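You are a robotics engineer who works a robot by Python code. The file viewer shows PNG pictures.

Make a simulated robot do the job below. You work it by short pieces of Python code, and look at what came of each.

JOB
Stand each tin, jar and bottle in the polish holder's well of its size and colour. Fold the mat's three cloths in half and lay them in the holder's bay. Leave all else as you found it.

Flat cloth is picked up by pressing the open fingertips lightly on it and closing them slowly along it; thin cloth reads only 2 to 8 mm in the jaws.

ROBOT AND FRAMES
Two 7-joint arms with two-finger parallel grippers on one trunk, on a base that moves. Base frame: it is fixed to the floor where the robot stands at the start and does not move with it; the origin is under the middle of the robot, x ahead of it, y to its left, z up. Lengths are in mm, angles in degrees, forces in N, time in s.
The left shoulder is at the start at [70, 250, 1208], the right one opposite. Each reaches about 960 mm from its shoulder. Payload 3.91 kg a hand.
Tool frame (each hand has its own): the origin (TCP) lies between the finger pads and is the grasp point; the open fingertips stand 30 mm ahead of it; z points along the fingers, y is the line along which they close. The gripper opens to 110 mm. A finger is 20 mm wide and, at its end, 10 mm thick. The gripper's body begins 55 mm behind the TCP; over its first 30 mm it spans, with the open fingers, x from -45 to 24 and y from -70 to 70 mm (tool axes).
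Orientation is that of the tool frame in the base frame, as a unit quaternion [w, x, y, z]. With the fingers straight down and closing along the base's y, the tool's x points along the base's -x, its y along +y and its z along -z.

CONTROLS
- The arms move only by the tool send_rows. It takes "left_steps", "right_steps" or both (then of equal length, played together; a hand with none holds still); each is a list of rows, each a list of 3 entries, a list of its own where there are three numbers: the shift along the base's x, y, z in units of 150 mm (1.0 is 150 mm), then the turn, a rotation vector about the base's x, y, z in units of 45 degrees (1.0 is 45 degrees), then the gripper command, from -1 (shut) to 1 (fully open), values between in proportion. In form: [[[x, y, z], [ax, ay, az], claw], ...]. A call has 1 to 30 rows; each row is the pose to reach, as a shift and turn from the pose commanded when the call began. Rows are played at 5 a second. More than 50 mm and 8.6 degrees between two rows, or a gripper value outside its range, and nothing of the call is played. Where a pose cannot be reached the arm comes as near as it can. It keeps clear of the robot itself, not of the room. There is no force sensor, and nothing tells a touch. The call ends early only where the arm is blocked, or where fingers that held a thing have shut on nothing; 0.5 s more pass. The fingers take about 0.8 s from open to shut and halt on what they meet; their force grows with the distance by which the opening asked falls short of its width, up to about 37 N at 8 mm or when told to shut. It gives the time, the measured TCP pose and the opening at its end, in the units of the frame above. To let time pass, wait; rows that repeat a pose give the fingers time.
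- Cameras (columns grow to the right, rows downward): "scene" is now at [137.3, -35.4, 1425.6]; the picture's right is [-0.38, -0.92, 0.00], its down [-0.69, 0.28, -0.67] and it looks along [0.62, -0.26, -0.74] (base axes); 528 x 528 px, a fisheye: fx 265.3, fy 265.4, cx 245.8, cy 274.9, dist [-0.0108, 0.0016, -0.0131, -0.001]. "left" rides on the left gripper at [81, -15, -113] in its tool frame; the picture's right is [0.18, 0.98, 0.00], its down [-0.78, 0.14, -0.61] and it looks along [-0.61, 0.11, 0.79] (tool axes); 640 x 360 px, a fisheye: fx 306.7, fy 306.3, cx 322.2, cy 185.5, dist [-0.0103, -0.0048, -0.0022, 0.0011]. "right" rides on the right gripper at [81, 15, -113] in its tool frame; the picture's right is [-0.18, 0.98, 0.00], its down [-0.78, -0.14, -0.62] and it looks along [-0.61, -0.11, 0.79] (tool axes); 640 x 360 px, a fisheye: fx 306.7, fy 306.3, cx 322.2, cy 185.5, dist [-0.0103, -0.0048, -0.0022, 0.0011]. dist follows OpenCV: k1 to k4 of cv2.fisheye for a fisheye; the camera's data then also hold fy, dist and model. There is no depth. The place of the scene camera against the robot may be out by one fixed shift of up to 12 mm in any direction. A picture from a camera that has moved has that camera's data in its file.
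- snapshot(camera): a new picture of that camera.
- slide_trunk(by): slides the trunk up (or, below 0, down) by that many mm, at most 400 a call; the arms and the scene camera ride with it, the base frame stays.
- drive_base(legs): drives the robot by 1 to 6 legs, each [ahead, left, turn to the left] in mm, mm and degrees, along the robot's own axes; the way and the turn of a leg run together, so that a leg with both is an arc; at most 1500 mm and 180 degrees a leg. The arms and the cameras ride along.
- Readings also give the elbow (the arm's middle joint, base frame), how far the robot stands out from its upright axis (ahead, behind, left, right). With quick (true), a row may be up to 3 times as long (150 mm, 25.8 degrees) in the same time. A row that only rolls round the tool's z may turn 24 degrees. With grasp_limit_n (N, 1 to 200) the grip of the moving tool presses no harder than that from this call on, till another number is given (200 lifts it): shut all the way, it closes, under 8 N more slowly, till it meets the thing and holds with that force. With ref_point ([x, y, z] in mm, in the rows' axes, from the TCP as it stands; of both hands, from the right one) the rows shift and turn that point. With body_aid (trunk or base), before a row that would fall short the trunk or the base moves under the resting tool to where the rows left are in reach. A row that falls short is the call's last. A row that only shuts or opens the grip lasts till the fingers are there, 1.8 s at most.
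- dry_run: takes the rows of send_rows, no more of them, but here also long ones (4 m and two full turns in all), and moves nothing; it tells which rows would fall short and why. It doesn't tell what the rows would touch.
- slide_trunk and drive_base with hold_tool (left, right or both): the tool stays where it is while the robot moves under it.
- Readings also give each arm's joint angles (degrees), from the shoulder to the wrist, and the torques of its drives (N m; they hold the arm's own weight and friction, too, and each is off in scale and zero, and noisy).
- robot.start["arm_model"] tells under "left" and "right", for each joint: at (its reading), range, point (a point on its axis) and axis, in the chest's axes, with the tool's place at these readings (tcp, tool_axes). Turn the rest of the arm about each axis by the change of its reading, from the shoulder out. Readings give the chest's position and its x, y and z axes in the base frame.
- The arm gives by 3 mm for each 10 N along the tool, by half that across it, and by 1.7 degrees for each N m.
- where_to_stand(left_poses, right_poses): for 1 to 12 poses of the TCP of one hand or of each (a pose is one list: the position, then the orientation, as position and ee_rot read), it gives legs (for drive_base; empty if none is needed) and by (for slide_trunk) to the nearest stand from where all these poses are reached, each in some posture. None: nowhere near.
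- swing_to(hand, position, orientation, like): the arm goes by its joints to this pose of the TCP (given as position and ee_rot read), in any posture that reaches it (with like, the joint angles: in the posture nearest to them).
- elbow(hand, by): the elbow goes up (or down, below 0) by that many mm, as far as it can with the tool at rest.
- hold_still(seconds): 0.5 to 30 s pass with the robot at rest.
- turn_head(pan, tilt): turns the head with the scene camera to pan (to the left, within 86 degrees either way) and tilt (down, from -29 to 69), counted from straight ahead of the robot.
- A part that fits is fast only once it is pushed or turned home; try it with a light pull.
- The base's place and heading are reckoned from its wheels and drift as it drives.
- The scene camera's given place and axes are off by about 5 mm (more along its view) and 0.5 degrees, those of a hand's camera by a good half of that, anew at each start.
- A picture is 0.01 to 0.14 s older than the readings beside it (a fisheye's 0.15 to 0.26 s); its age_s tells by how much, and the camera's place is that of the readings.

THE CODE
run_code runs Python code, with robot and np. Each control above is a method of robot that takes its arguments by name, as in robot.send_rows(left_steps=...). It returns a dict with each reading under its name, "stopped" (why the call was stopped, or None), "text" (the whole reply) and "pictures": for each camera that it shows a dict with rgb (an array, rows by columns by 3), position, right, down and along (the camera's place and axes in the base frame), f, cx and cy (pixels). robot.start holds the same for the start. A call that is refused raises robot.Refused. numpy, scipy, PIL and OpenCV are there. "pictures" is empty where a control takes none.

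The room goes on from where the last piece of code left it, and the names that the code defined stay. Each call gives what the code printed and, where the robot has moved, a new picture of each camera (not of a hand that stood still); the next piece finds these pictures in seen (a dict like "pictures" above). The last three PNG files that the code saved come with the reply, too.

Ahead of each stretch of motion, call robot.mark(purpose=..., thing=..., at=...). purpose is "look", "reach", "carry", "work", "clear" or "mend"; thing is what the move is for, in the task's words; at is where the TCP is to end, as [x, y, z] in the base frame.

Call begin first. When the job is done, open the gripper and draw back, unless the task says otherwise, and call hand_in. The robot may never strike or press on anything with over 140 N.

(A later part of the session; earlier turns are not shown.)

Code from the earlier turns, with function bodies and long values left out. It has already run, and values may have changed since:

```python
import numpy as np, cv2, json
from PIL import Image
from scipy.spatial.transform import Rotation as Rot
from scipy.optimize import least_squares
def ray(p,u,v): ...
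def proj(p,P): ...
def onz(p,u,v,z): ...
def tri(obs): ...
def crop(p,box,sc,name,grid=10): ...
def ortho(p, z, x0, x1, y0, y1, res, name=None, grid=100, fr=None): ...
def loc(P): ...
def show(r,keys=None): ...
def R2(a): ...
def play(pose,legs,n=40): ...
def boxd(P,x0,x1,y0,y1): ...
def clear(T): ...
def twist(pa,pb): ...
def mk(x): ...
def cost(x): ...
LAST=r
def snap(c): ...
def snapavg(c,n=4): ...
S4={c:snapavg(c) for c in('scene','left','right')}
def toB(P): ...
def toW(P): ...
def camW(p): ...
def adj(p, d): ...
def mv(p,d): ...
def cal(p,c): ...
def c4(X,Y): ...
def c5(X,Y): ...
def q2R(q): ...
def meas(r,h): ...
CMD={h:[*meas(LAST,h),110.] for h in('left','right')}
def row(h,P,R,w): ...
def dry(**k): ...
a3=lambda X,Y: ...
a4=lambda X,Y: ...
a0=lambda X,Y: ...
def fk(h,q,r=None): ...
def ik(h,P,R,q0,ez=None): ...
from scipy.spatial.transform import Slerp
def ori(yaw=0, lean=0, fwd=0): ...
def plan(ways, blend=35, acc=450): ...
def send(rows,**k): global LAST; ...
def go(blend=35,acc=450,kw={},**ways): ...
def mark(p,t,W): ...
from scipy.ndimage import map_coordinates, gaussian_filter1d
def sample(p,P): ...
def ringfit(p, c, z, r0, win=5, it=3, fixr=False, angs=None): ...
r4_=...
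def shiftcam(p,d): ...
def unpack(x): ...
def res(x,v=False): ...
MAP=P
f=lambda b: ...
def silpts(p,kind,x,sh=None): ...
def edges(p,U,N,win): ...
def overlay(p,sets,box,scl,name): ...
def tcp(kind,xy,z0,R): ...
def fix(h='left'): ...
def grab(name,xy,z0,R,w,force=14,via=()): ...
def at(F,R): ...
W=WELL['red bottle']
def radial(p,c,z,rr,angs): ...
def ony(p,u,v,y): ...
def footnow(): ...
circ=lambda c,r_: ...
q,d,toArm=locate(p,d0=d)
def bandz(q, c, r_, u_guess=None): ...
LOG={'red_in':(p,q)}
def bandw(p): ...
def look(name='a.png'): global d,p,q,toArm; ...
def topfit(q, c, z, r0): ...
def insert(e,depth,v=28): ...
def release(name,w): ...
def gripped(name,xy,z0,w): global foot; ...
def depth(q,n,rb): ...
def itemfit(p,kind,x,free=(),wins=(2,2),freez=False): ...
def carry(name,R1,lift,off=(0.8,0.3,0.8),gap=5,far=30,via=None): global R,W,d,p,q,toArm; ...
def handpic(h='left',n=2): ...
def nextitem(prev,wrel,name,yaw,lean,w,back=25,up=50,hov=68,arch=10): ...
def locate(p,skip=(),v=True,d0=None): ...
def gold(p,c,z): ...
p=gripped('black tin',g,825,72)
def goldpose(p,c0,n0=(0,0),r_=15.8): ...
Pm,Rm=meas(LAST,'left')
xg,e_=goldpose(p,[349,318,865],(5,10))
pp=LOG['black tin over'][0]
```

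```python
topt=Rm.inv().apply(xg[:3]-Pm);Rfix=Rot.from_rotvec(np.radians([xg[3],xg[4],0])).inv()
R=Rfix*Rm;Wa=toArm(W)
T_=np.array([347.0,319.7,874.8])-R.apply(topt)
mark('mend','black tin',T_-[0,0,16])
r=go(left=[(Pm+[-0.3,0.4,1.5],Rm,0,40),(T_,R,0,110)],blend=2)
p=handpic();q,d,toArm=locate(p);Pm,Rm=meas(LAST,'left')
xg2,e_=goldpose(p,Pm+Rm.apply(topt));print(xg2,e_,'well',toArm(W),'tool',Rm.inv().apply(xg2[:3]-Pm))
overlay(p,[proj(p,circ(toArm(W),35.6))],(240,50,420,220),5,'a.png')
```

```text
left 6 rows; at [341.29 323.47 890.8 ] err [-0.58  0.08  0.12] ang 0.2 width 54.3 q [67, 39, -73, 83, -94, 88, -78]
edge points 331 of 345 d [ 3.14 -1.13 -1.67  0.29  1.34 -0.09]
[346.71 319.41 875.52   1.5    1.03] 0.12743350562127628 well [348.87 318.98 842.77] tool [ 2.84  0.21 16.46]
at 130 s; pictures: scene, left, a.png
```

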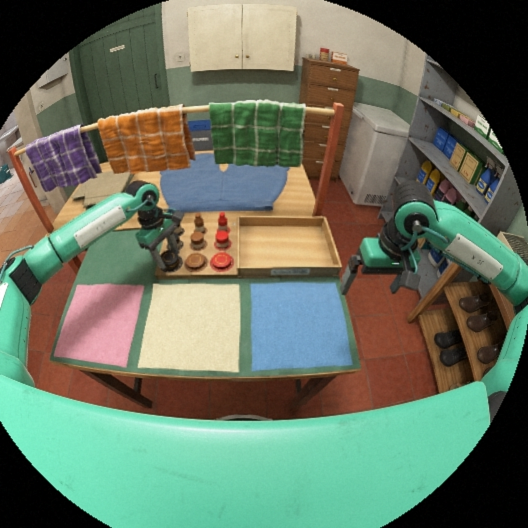

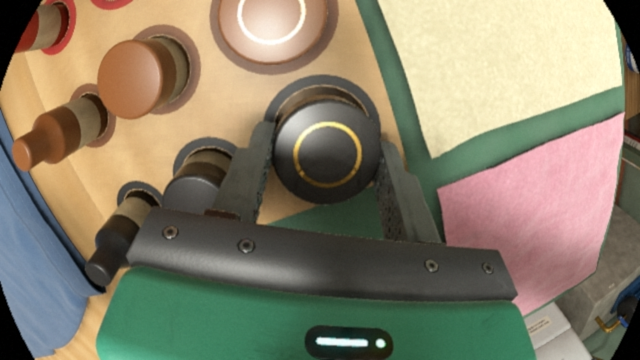

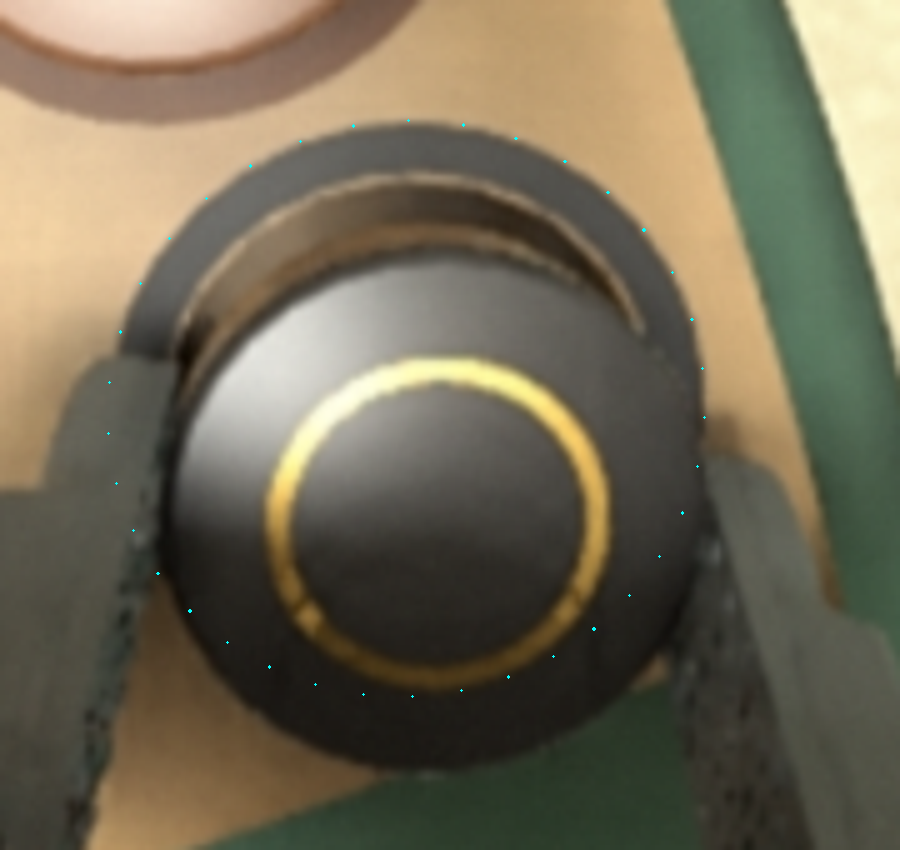

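```python
topt=(topt+Rm.inv().apply(xg2[:3]-Pm))/2
Pc,Rc,_=CMD['left'];topc=Pc+Rc.apply(topt)
R=Rot.from_rotvec(np.radians([-0.8,-1.7,0]))*Rc
T_=topc+[1.5,-0.45,-1.0]-R.apply(topt)
r=go(left=[(T_,R,0,40)])
def tinlook():
    global p,q,d,toArm
    p=handpic(n=3);q,d,toArm=locate(p);Pm,Rm=meas(LAST,'left')
    t_=Pm+Rm.apply(topt);tm=q['position']+Rot.from_rotvec(np.radians(d[3:])).apply(t_-p['position'])
    x_,e_=goldpose(q,tm);n_=Rot.from_rotvec(np.radians([x_[3],x_[4],0])).apply([0,0,1])
    print('map: top',x_,e_,'by hand',tm,'foot-well',x_[:3]-30*n_-W)
    overlay(q,[proj(q,circ(W,35.6))],(240,50,420,220),5,'a.png');return x_[:3]-30*n_-W
e=tinlook()
```

```text
left 2 rows; at [342.58 323.07 890.  ] err [-0.33 -0.08  0.54] ang 0.1 width 54.3 q [66, 39, -73, 82, -93, 88, -79]
edge points 349 of 357 d [ 2.47 -0.17 -2.39 -0.29  0.98 -0.23]
map: top [348.44 318.04 873.49   0.44   0.4 ] 0.12166475589801973 by hand [348.32 318.29 873.06] foot-well [ 0.28 -0.53  1.19]
at 131 s; pictures: scene, a.png
```

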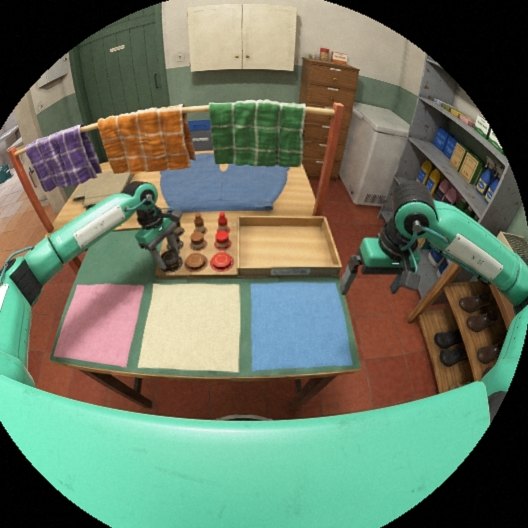

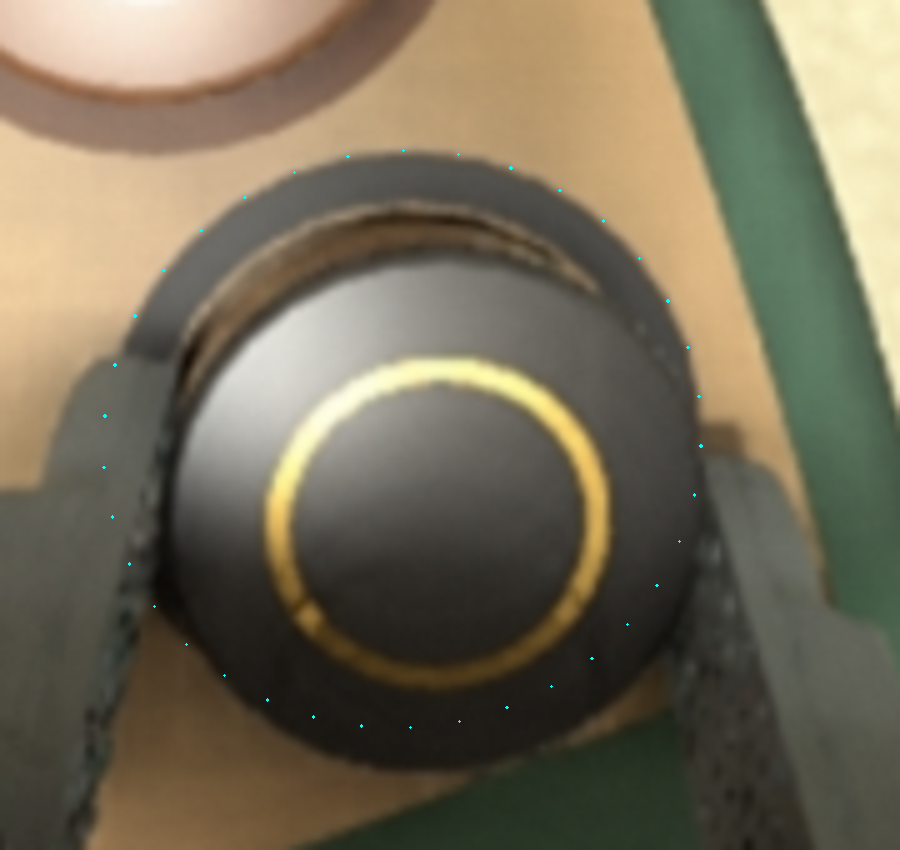

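```python
mark('carry','black tin',CMD['left'][0]-[0,0,13])
t0=np.array(LAST['left_joint torques'])
r=go(left=[(CMD['left'][0]+[-0.2,0.35,-13],R,0,22)]);print(np.array(r['left_joint torques'])-t0)
e=tinlook()
```

```text
left 4 rows; at [341.92 323.37 879.6 ] err [-0.79 -0.14  3.14] ang 0.3 width 54.3 q [66, 38, -73, 81, -93, 87, -80]
[-2.38  0.85 -2.03 -0.33 -0.81 -0.39  0.08]
edge points 340 of 352 d [ 1.51 -0.2  -1.24 -0.3   0.55 -0.23]
map: top [348.05 318.25 863.75   0.56   0.22] 0.07860146184455125 by hand [347.83 318.57 863.43] foot-well [-0.01 -0.26 -8.55]
at 132 s; pictures: scene, left, a.png
```

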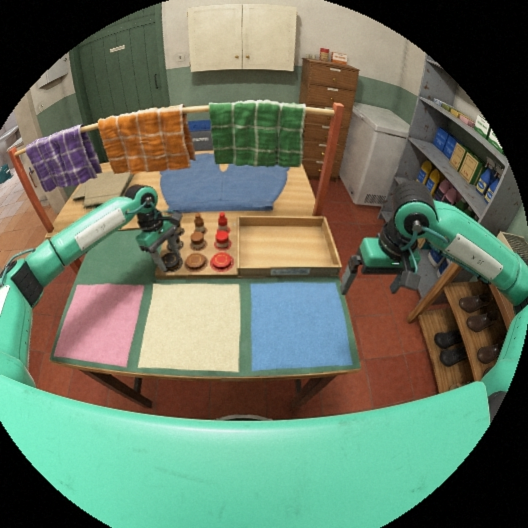

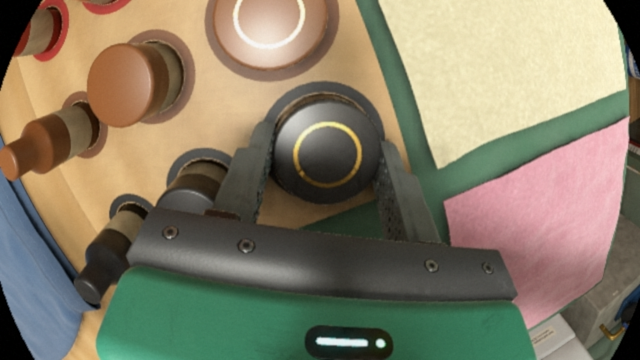

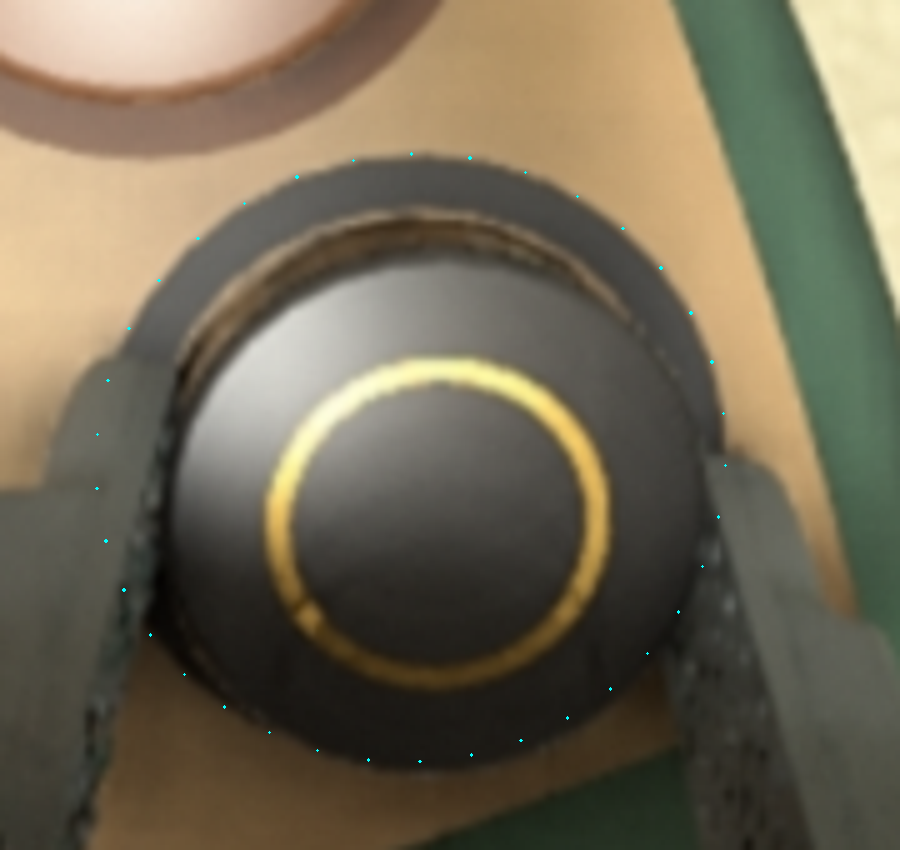

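```python
Pq,Rq=meas(r4_,'left');pl=cal(S4['left'],'left')
def intool(p,P_,R_,uv,xv):
    o_=R_.inv().apply(p['position']-P_);dd=R_.inv().apply(ray(p,*uv));return o_+dd*(xv-o_[0])/dd[0]
for uv in((224,115.5),(208,115),(190,139.5),(178,140),(165,165),(145,197)):print(uv,intool(pl,Pq,Rq,uv,9.5))
Pm,Rm=meas(LAST,'left');Mq=Rot.from_rotvec(np.radians(d[3:]))
tomap=lambda t:q['position']+Mq.apply(Pm+Rm.apply(t)-p['position'])
for t in((9,-27,30),(-9,-27,30),(-9,-37,30),(-9,37,30),(-10,-44,8),(-10,-46,-5),(-45,-70,-55),(-45,70,-55)):print(t,tomap(t))
crop(snapavg('scene'),(130,195,250,290),9,'a.png',0)
crop(p,(140,90,320,250),6,'b.png',0)
```

```text
(224, 115.5) [  9.5  -55.1   30.56]
(208, 115) [  9.5  -63.54  29.03]
(190, 139.5) [  9.5  -63.89   3.14]
(178, 140) [  9.5  -69.31   1.49]
(165, 165) [  9.5  -67.27 -18.03]
(145, 197) [  9.5  -67.04 -37.93]
(9, -27, 30) [369.84 336.53 851.31]
(-9, -27, 30) [354.84 345.25 846.53]
(-9, -37, 30) [359.95 353.83 846.15]
(-9, 37, 30) [322.14 290.28 848.93]
(-10, -44, 8) [358.06 364.01 866.81]
(-10, -46, -5) [356.35 367.9  879.26]
(-45, -70, -55) [328.92 413.82 917.21]
(-45, 70, -55) [257.4  293.58 922.46]
at 132 s; pictures: a.png, b.png
```

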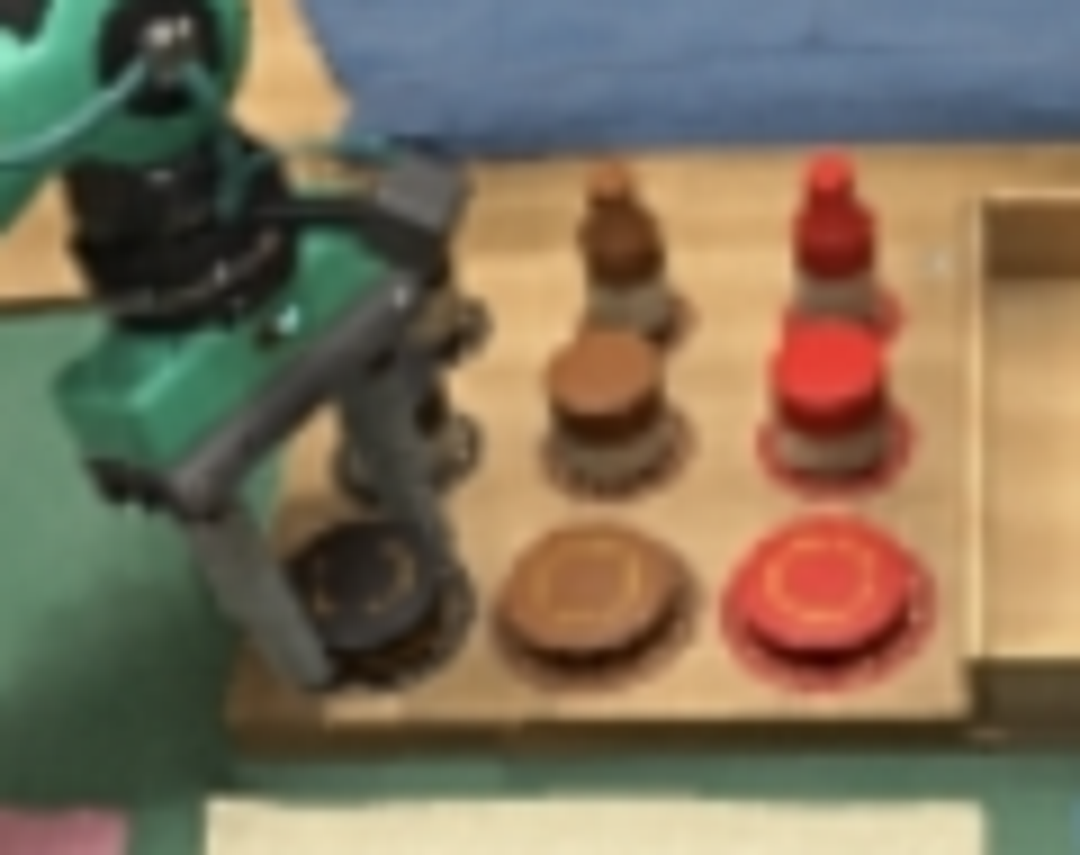

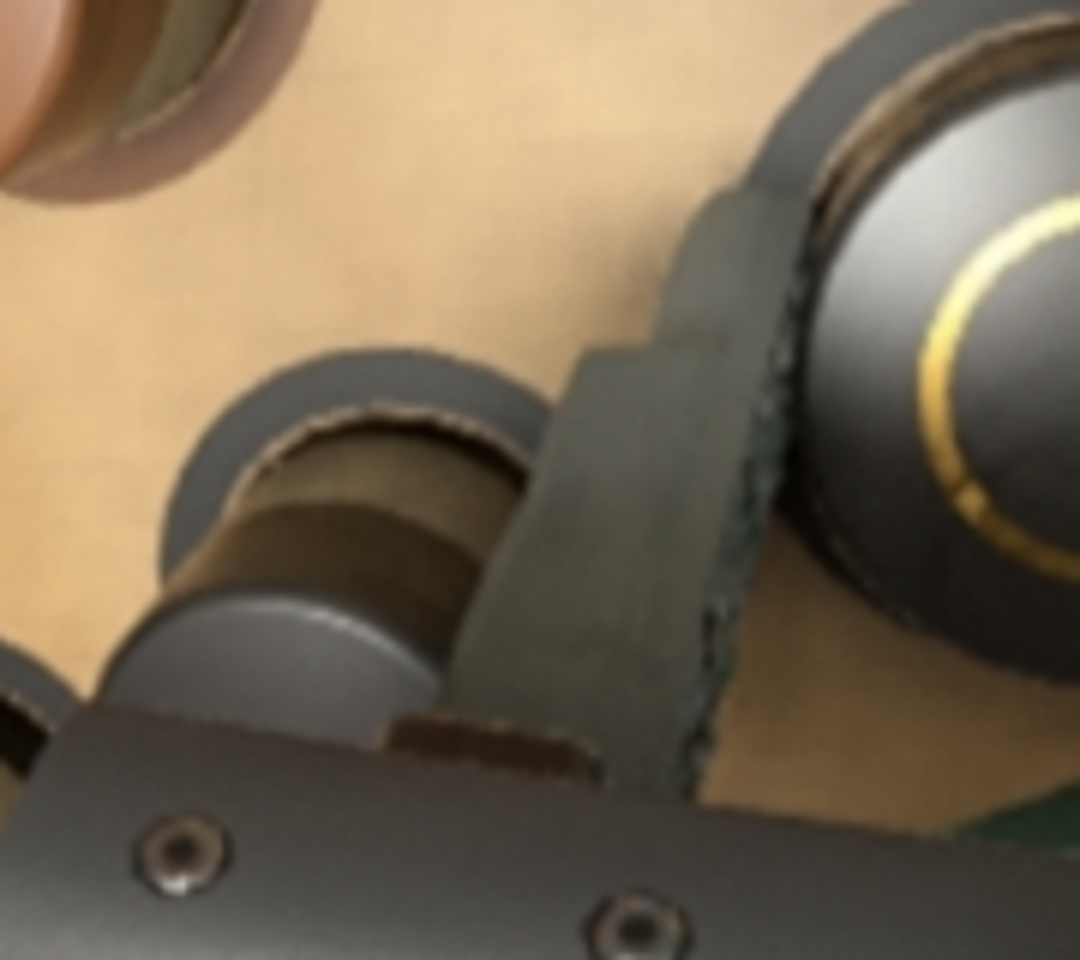

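```python
P0=CMD['left'][0].copy();P0[2]=meas(LAST,'left')[0][2]+0.3
mark('clear','black tin',P0)
r=send({'left':[(P0,R,0),(P0,R,64)]})
p=handpic(n=3);q,d,toArm=locate(p);LOG['black tin in']=(p,q)
print('black',goldpose(q,[348,319,858]))
def goldpose2(p,c0):
    im=p['rgb'].astype(float);pp=dict(p);g=np.clip(im[...,1],0,255);pp['rgb']=np.stack([g,g,0*g],-1);return goldpose(pp,c0)
for nm in('black tin over','black tin in'):print('brown from',nm,gold(LOG[nm][1],(424,319),857.5))
print('red',gold(LOG['brown tin over'][1],(500,319),857.5),'black',gold(q,(348,319),857.5))
crop(p,(200,0,440,220),4,'a.png',0)
```

```text
left 2 rows; at [341.56 323.71 880.  ] err [-1.15  0.21  0.1 ] ang 0.2 width 64.2 q [66, 38, -73, 81, -93, 87, -80]
edge points 364 of 375 d [ 1.19  0.27 -1.07 -0.39  0.54 -0.28]
black (array([348.79, 318.34, 858.37,   0.27,  -0.98]), np.float64(0.0723860780977193))
brown from black tin over (array([422.88, 319.2 ]), np.float64(15.778768865445333))
brown from black tin in (array([423.19, 319.1 ]), np.float64(15.998158542703553))
red (array([499.71, 319.08]), np.float64(15.946710207192567)) black (array([348.58, 318.35]), np.float64(15.8782249074552))
at 133 s; pictures: scene, left, a.png
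```

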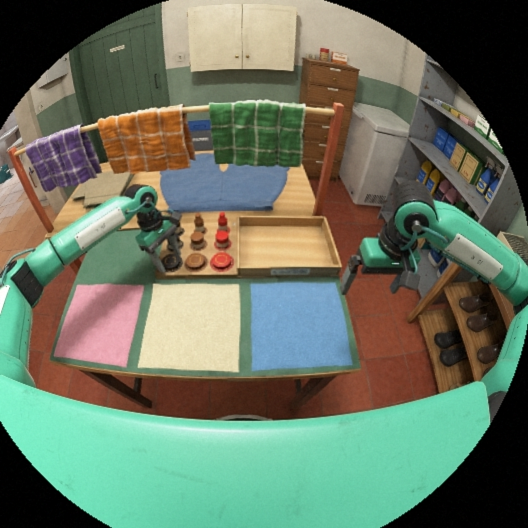

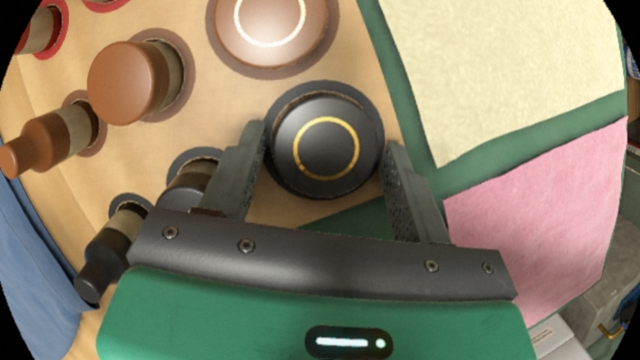

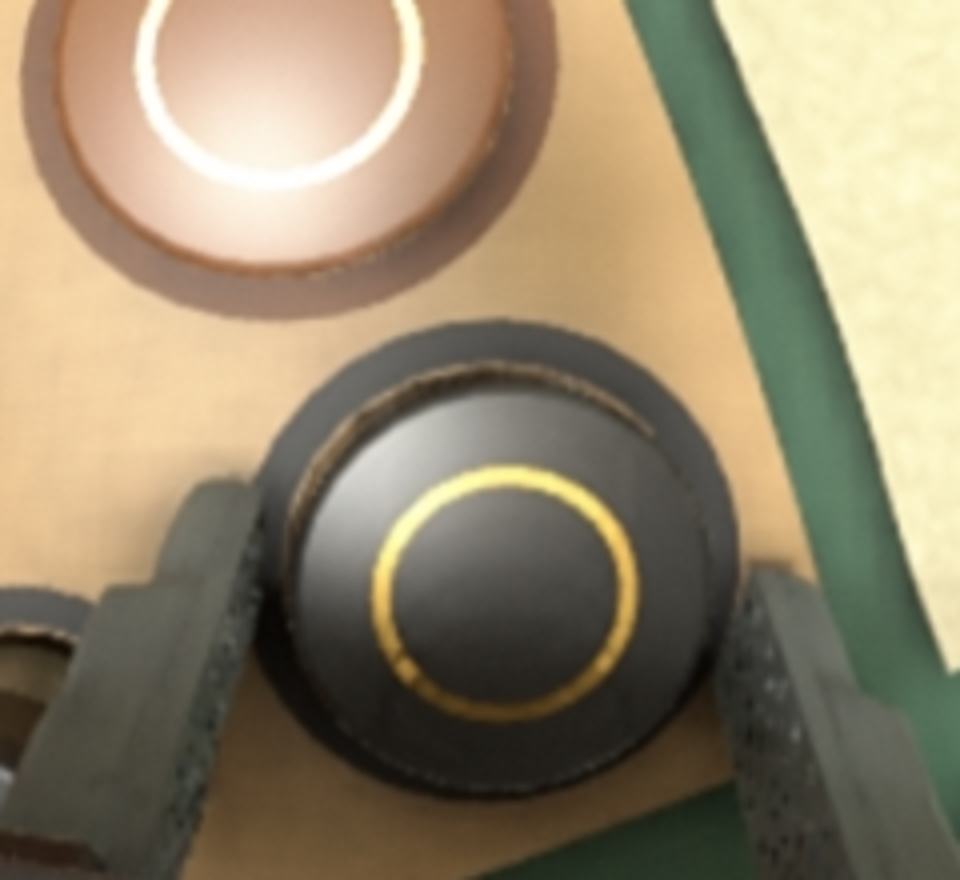

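```python
for h in('right',):CMD[h][:2]=meas(LAST,h)
LEAN=-8
def RL(fwd=0,lean=None):return ori(90,LEAN if lean is None else lean,fwd)
def RR(fwd=0,lean=None):return ori(-90,LEAN if lean is None else lean,fwd)
def tip(P,R_):return np.array(P,float)-R_.apply([0,0,30])
CL={n:np.array([MAP[n+k][:2] for k in('NL','NR','FR','FL')]) for n in('blue','cream','pink')}
def pinchpts(n,half=102):
    c=CL[n];ml=(c[0]+c[3])/2;mr=(c[1]+c[2])/2;m=(ml+mr)/2;u=(mr-ml)/np.linalg.norm(mr-ml);return m-u*half,m+u*half
BX=696.5
for n in CL:
    a,b_=pinchpts(n);print(n,a,b_)
    L=[(CMD['left'][0]+[0,0,50],CMD['left'][1],60),(tip([*a,900],RL()),RL(),50),(tip([*a,828],RL()),RL(),50),(tip([*a,1000],RL()),RL(),0),(tip([BX-102,320,1000],RL(10)),RL(10),0),(tip([BX-102,430,840],RL(15)),RL(15),0)]
    Rr=[(CMD['right'][0]+[0,0,-5],CMD['right'][1],60),(tip([*b_,900],RR()),RR(),50),(tip([*b_,828],RR()),RR(),50),(tip([*b_,1000],RR()),RR(),0),(tip([BX+102,320,1000],RR(10)),RR(10),0),(tip([BX+102,430,840],RR(15)),RR(15),0)]
    print(dry(left=L,right=Rr))
```

```text
blue [602.97 129.12] [806.97 127.91]
every row is in reach
cream [322.38 128.28] [526.38 127.43]
every row is in reach
pink [ 42.35 126.62] [246.35 125.71]
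every row is in reach
at 133 s; pictures: scene
```

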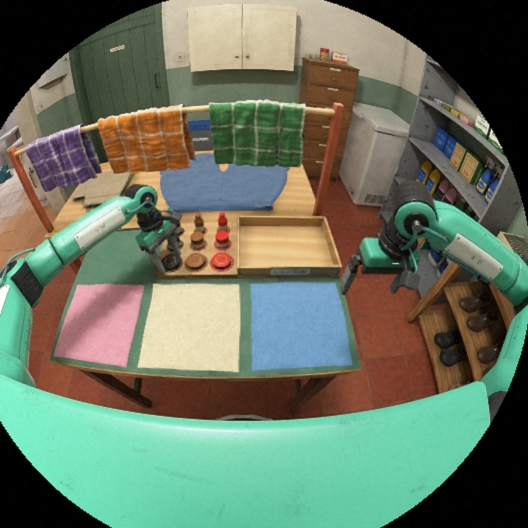

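```python
a,b_=pinchpts('blue')
mark('reach','blue cloth',tip([*a,828],RL()))
Pl,Rl,_=CMD['left'];Pr,Rr,_=CMD['right']
sl=lambda A_,B_,t:Slerp([0,1],Rot.concatenate([A_,B_]))(t)
HL,HR=tip([*a,853],RL()),tip([*b_,853],RR())
L=[(Pl+[0,-2,42],Rl,64,150),(HL+[-45,30,45],RL(),52,235),(HL,RL(),50,150)]
Rw=[(Pr+[3,0,-10],sl(Rr,RR(),.08),100,150),(HR+[10,0,45],RR(),55,235),(HR,RR(),50,150)]
rows=plan({'left':L,'right':Rw},blend=25);print(dry(**rows))
r=send(rows,grasp_limit_n=200)
pl,pr=handpic('left'),handpic('right');ps=cal(snapavg('scene'),'scene')
crop(ps,(200,200,400,390),5,'a.png',0)
```

```text
every row is in reach
left 16 rows; at [598.77 129.3  883.  ] err [-0.03  0.18  0.29] ang 0.1 width 50.9 q [63, 18, -83, 110, -115, 89, 0]
right 16 rows; at [811.46 126.46 883.3 ] err [ 0.31 -1.44  0.59] ang 0.3 width 50.9 q [61, 62, -79, 124, -106, 78, -30]
at 137 s; pictures: scene, right, left, a.png
```

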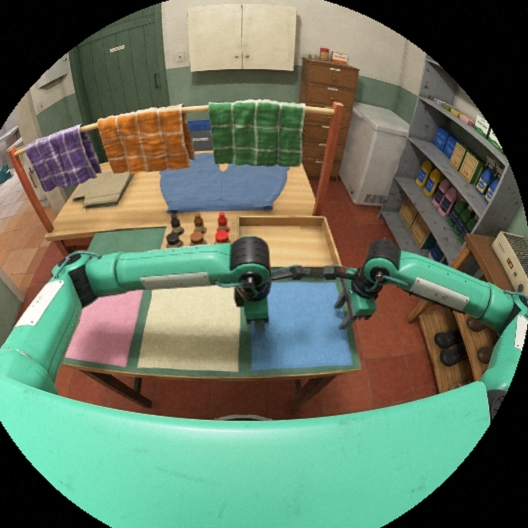

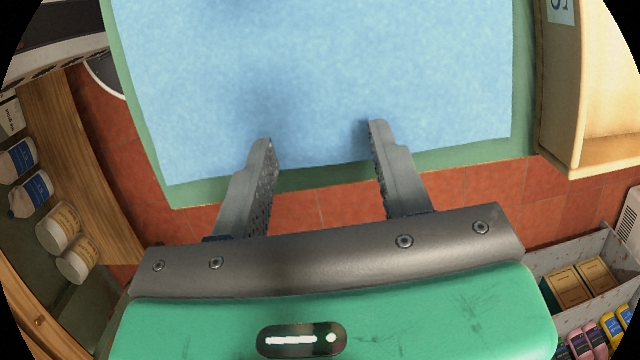

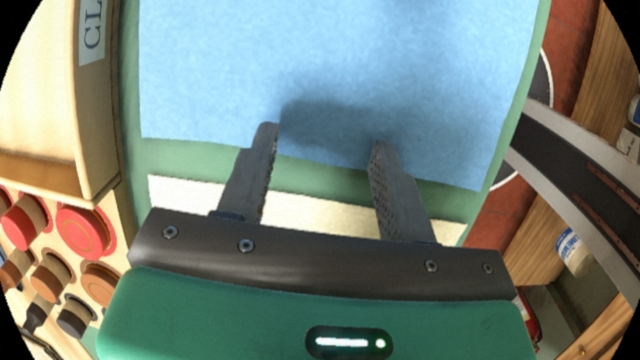

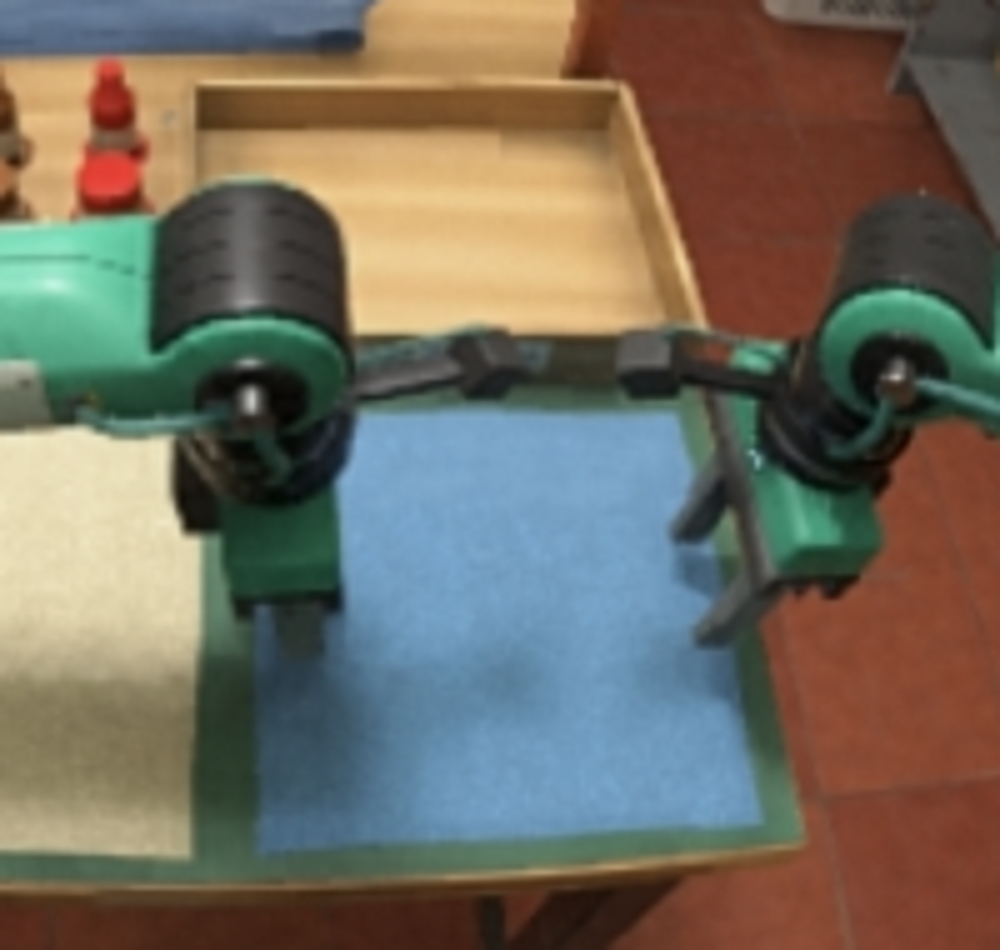

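```python
def corner(p,uv,r_=7):
    g=cv2.cvtColor(p['rgb'],cv2.COLOR_RGB2GRAY).astype(np.float32)
    c=cv2.cornerSubPix(g,np.array([[uv]],np.float32),(4,4),(-1,-1),(3,40,.01));return c[0,0]
def edgefit(p,uvF,uvN,nF,nN):
    uF,uN=corner(p,uvF),corner(p,uvN);Ln=np.linalg.norm(MAP[nF]-MAP[nN])
    z=least_squares(lambda z:np.linalg.norm(onz(p,*uF,z[0])-onz(p,*uN,z[0]))-250,[826.]).x[0]
    print(uF,uN,'z for 250:',round(z,1),'F',onz(p,*uF,z),'N',onz(p,*uN,z),'mid',(onz(p,*uF,z)+onz(p,*uN,z))/2,'map mid',(MAP[nF]+MAP[nN])/2,round(Ln,1))
    return (onz(p,*uF,z)+onz(p,*uN,z))/2
mL=edgefit(pl,(141.5,136.5),(481,191),'blueFL','blueNL');mR=edgefit(pr,(511,136),(166.5,185),'blueFR','blueNR')
qq,dd,ta=locate(pl);print(ta([600,128,825]))
```

```text
[141.53 137.27] [479.08 192.11] z for 250: 825.0 F [580.51 253.22 824.97] N [576.92   3.25 824.97] mid [578.71 128.24 824.97] map mid [579.82 129.25 825.02] 250.7
[509.5  136.47] [166.36 185.59] z for 250: 826.7 F [831.1  254.16 826.7 ] N [828.07   4.18 826.7 ] mid [829.58 129.17 826.7 ] map mid [830.12 127.77 825.02] 251.5
edge points 220 of 312 d [ 3.2  -1.97  0.23  0.42  0.57 -0.07]
[598.59 128.55 824.24]
at 137 s; pictures: none, as the robot has not moved
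```

```python
LEAN=-6
TL,TR=np.array([602,128.1,826.]),np.array([806.5,130.,827.])
r=go(left=[(tip(TL+[0,0,8],RL()),RL(),50,70),(tip(TL,RL()),RL(),50,25)],right=[(tip(TR+[0,0,8],RR()),RR(),50,70),(tip(TR,RR()),RR(),50,25)],blend=2)
print(r['left_joint torques'],r['right_joint torques'])
```

```text
left 4 rows; at [598.87 128.1  856.1 ] err [ 0.01 -0.    0.26] ang 0.4 width 49.8 q [62, 17, -85, 107, -116, 89, 0]
right 4 rows; at [809.37 128.65 857.9 ] err [-0.27 -1.35  1.06] ang 0.3 width 50.9 q [60, 60, -81, 122, -109, 78, -29]
[22.53, -0.55, 7.01, 3.24, -0.12, -0.23, 0.31] [16.99, 6.62, 8.51, 4.22, 0.07, -0.2, 0.17]
at 139 s; pictures: scene, right, left
```

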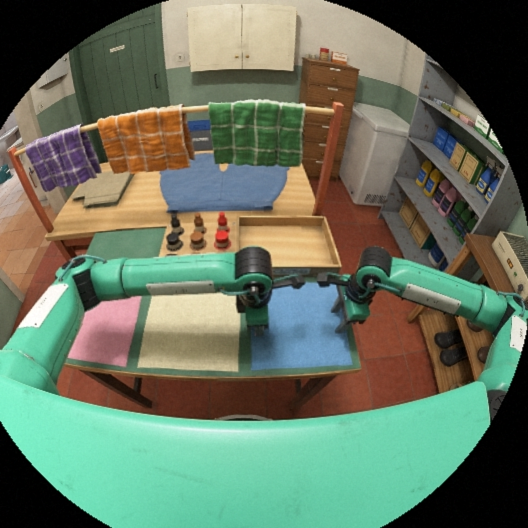

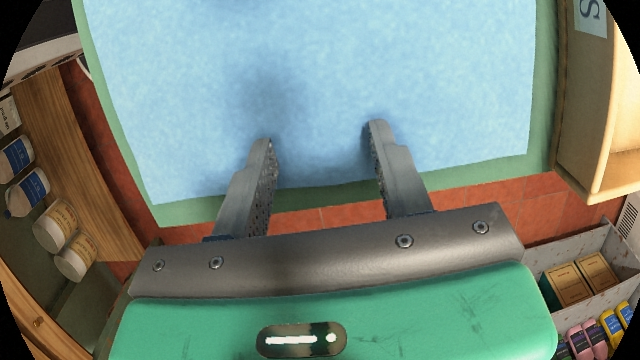

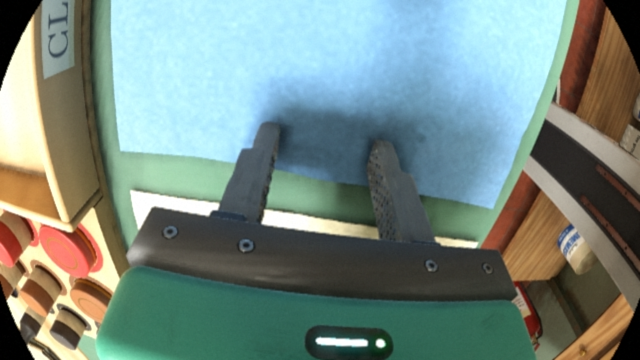

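```python
TL[2]-=3.5;TR[2]-=3
r=go(left=[(tip(TL,RL()),RL(),50,20)],right=[(tip(TR,RR()),RR(),50,20)])
print(r['left_joint torques'],r['right_joint torques'])
```

```text
left 1 rows; at [598.89 128.   855.8 ] err [ 0.02 -0.1   3.46] ang 0.4 width 49.8 q [62, 17, -85, 107, -116, 88, -1]
right 1 rows; at [809.47 128.06 856.7 ] err [-0.17 -1.94  2.86] ang 0.5 width 49.4 q [59, 60, -81, 122, -110, 77, -29]
[19.33, 0.58, 5.02, 1.61, -0.08, -0.38, 0.23] [13.57, 6.71, 6.58, 2.67, 0.01, 0.17, 0.11]
at 140 s; pictures: scene
```

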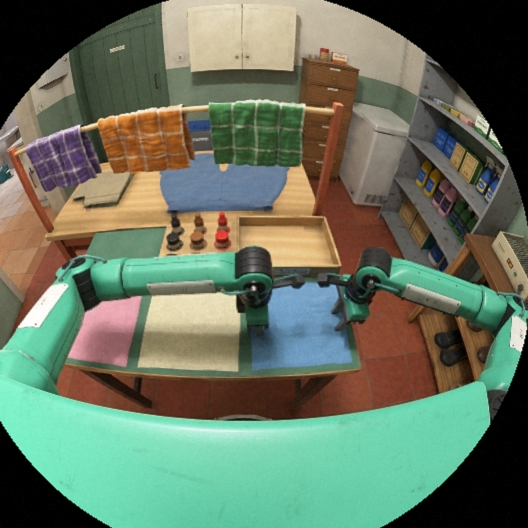

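```python
def pinch(name,w0=50,step=4):
    mark('work',name,CMD['left'][0])
    ws=list(np.arange(w0-step,12,-step))+[0,0]
    return send({h:[(CMD[h][0],CMD[h][1],w) for w in ws] for h in('left','right')})
r=pinch('blue cloth')
def views(box=(200,200,400,390),scl=5):
    global pl,pr,ps
    pl,pr=handpic('left'),handpic('right');ps=cal(snapavg('scene'),'scene')
    crop(ps,box,scl,'a.png',0);Image.fromarray(np.vstack([pl['rgb'],pr['rgb']])).resize((960,1080),Image.BICUBIC).save('b.png')
views()
```

```text
left 11 rows; at [599.09 126.21 855.9 ] err [ 0.22 -1.89  3.56] ang 0.6 width 5.7 q [62, 16, -85, 107, -116, 89, -1]
right 11 rows; at [808.91 128.98 856.9 ] err [-0.73 -1.02  3.06] ang 0.3 width 2.7 q [59, 60, -81, 122, -110, 78, -30]
at 149 s; pictures: scene, right, left, a.png, b.png
```

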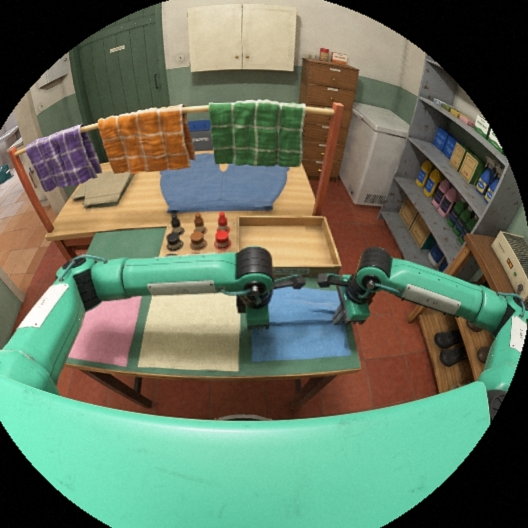

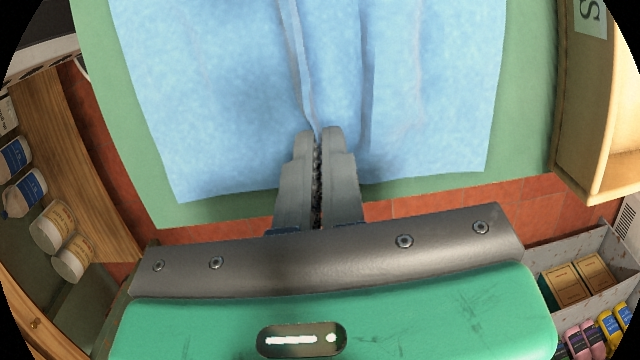

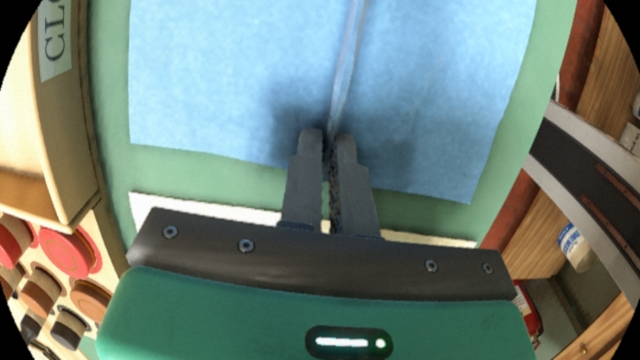

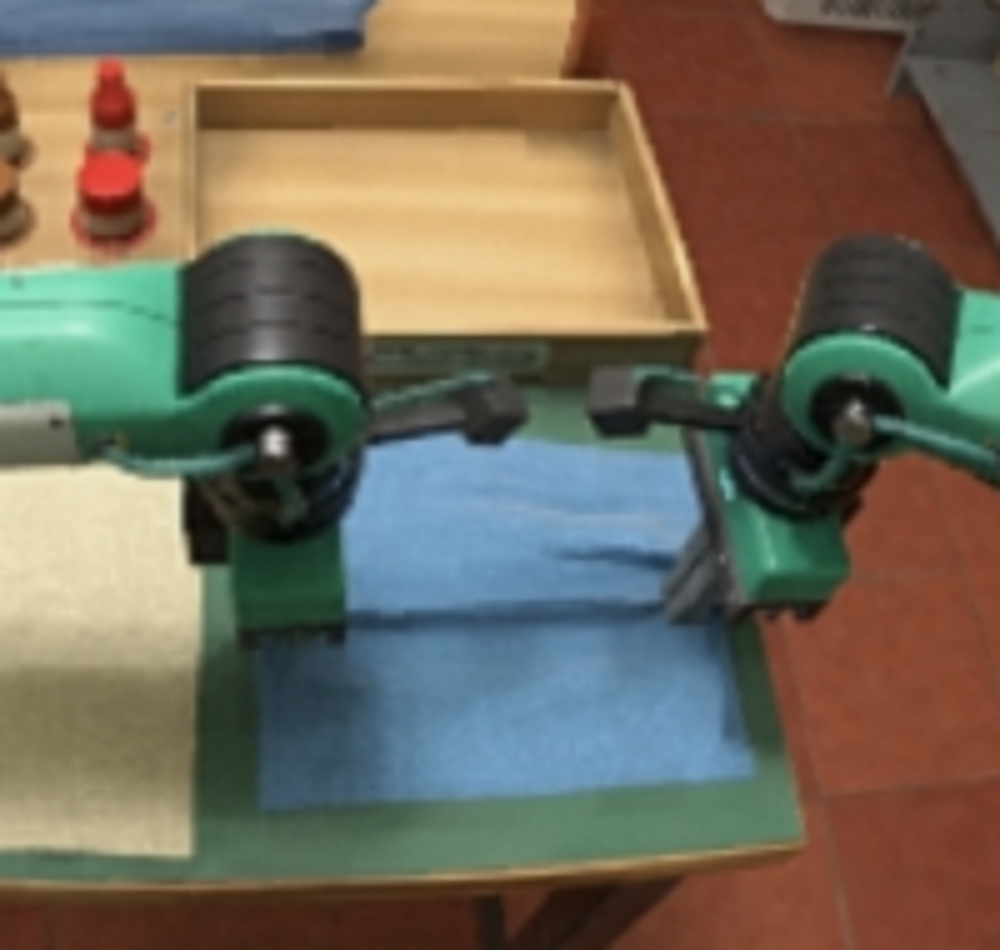

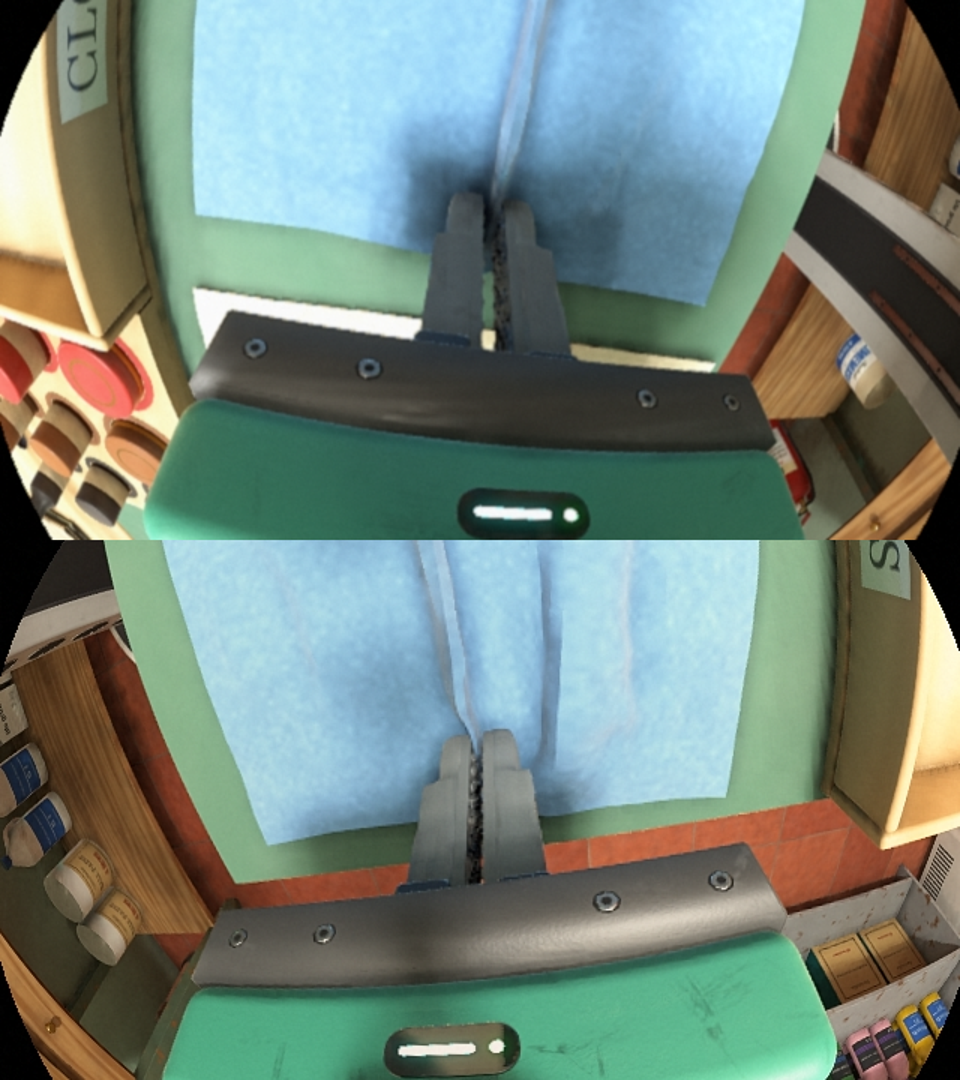

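```python
for p_,uvs,z,h in((pl,[(130,143),(471,203.5)],825,'left'),(pr,[(484.5,171.5),(178.5,203.5)],826.7,'right')):
    P_,R_=meas(LAST,h);t=P_+R_.apply([0,0,30]);c=[onz(p_,*corner(p_,uv),z) for uv in uvs];print(h,'tip',t,'far',c[0],'near',c[1],'lengths',c[0][1]-t[1],t[1]-c[1][1])
ortho(ps,825,560,860,-20,280,0.35,'a.png',50)
```

```text
left tip [602.05 125.97 826.05] far [588.97 242.65 825.  ] near [577.5   23.79 825.  ] lengths 116.68224994756376 102.17938350230393
right tip [805.71 129.13 827.07] far [838.22 223.41 826.7 ] near [829.17  30.46 826.7 ] lengths 94.28267431196548 98.66481048664149
at 149 s; pictures: a.png
```

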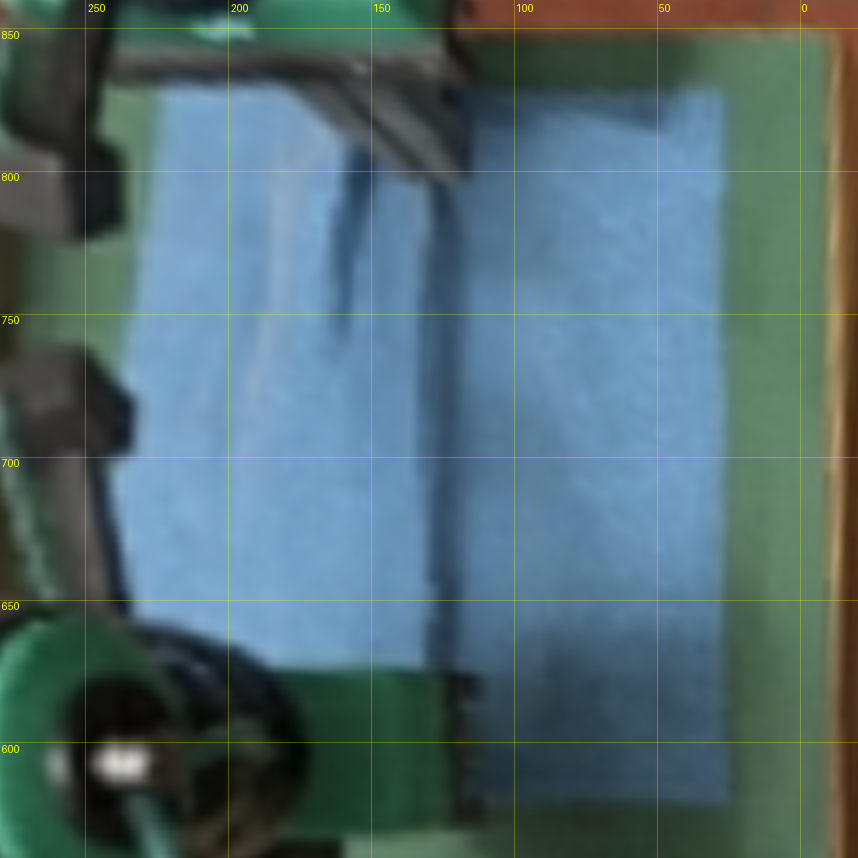

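```python
def both(pts,half,w=0):
    # pts: (centre X, Y, z of the fingertips, forward tilt, speed)
    L=[];Rw=[]
    for x,y,z,fw,v,*ww in pts:
        w_=ww[0] if ww else w
        L.append((tip([x-half+OFF['left'][0],y+OFF['left'][1],z+OFF['left'][2]],RL(fw)),RL(fw),w_,v))
        Rw.append((tip([x+half+OFF['right'][0],y+OFF['right'][1],z+OFF['right'][2]],RR(fw)),RR(fw),w_,v))
    return {'left':L,'right':Rw}
OFF={'left':np.array([0,0,0.]),'right':np.array([0,1.9,0.5])}
HALF=102.25;XC=704.25
mark('work','blue cloth',tip([602,200,1000],RL(15)))
rows=plan(both([(XC,128,900,0,80),(XC,135,960,5,120),(700,200,1000,15,140)],HALF),blend=25);print(dry(**rows))
r=send(rows)
views((200,170,400,390),4.5)
```

```text
every row is in reach
left 12 rows; at [ 594.27  191.92 1028.5 ] err [-0.34 -0.36 -0.32] ang 0.3 width 2.3 q [78, 16, -77, 111, -113, 98, 0]
right 12 rows; at [ 805.63  193.42 1030.2 ] err [ 0.24 -0.76  0.88] ang 0.2 width 2.7 q [76, 60, -72, 125, -103, 86, -29]
at 154 s; pictures: scene, right, left, a.png, b.png
```

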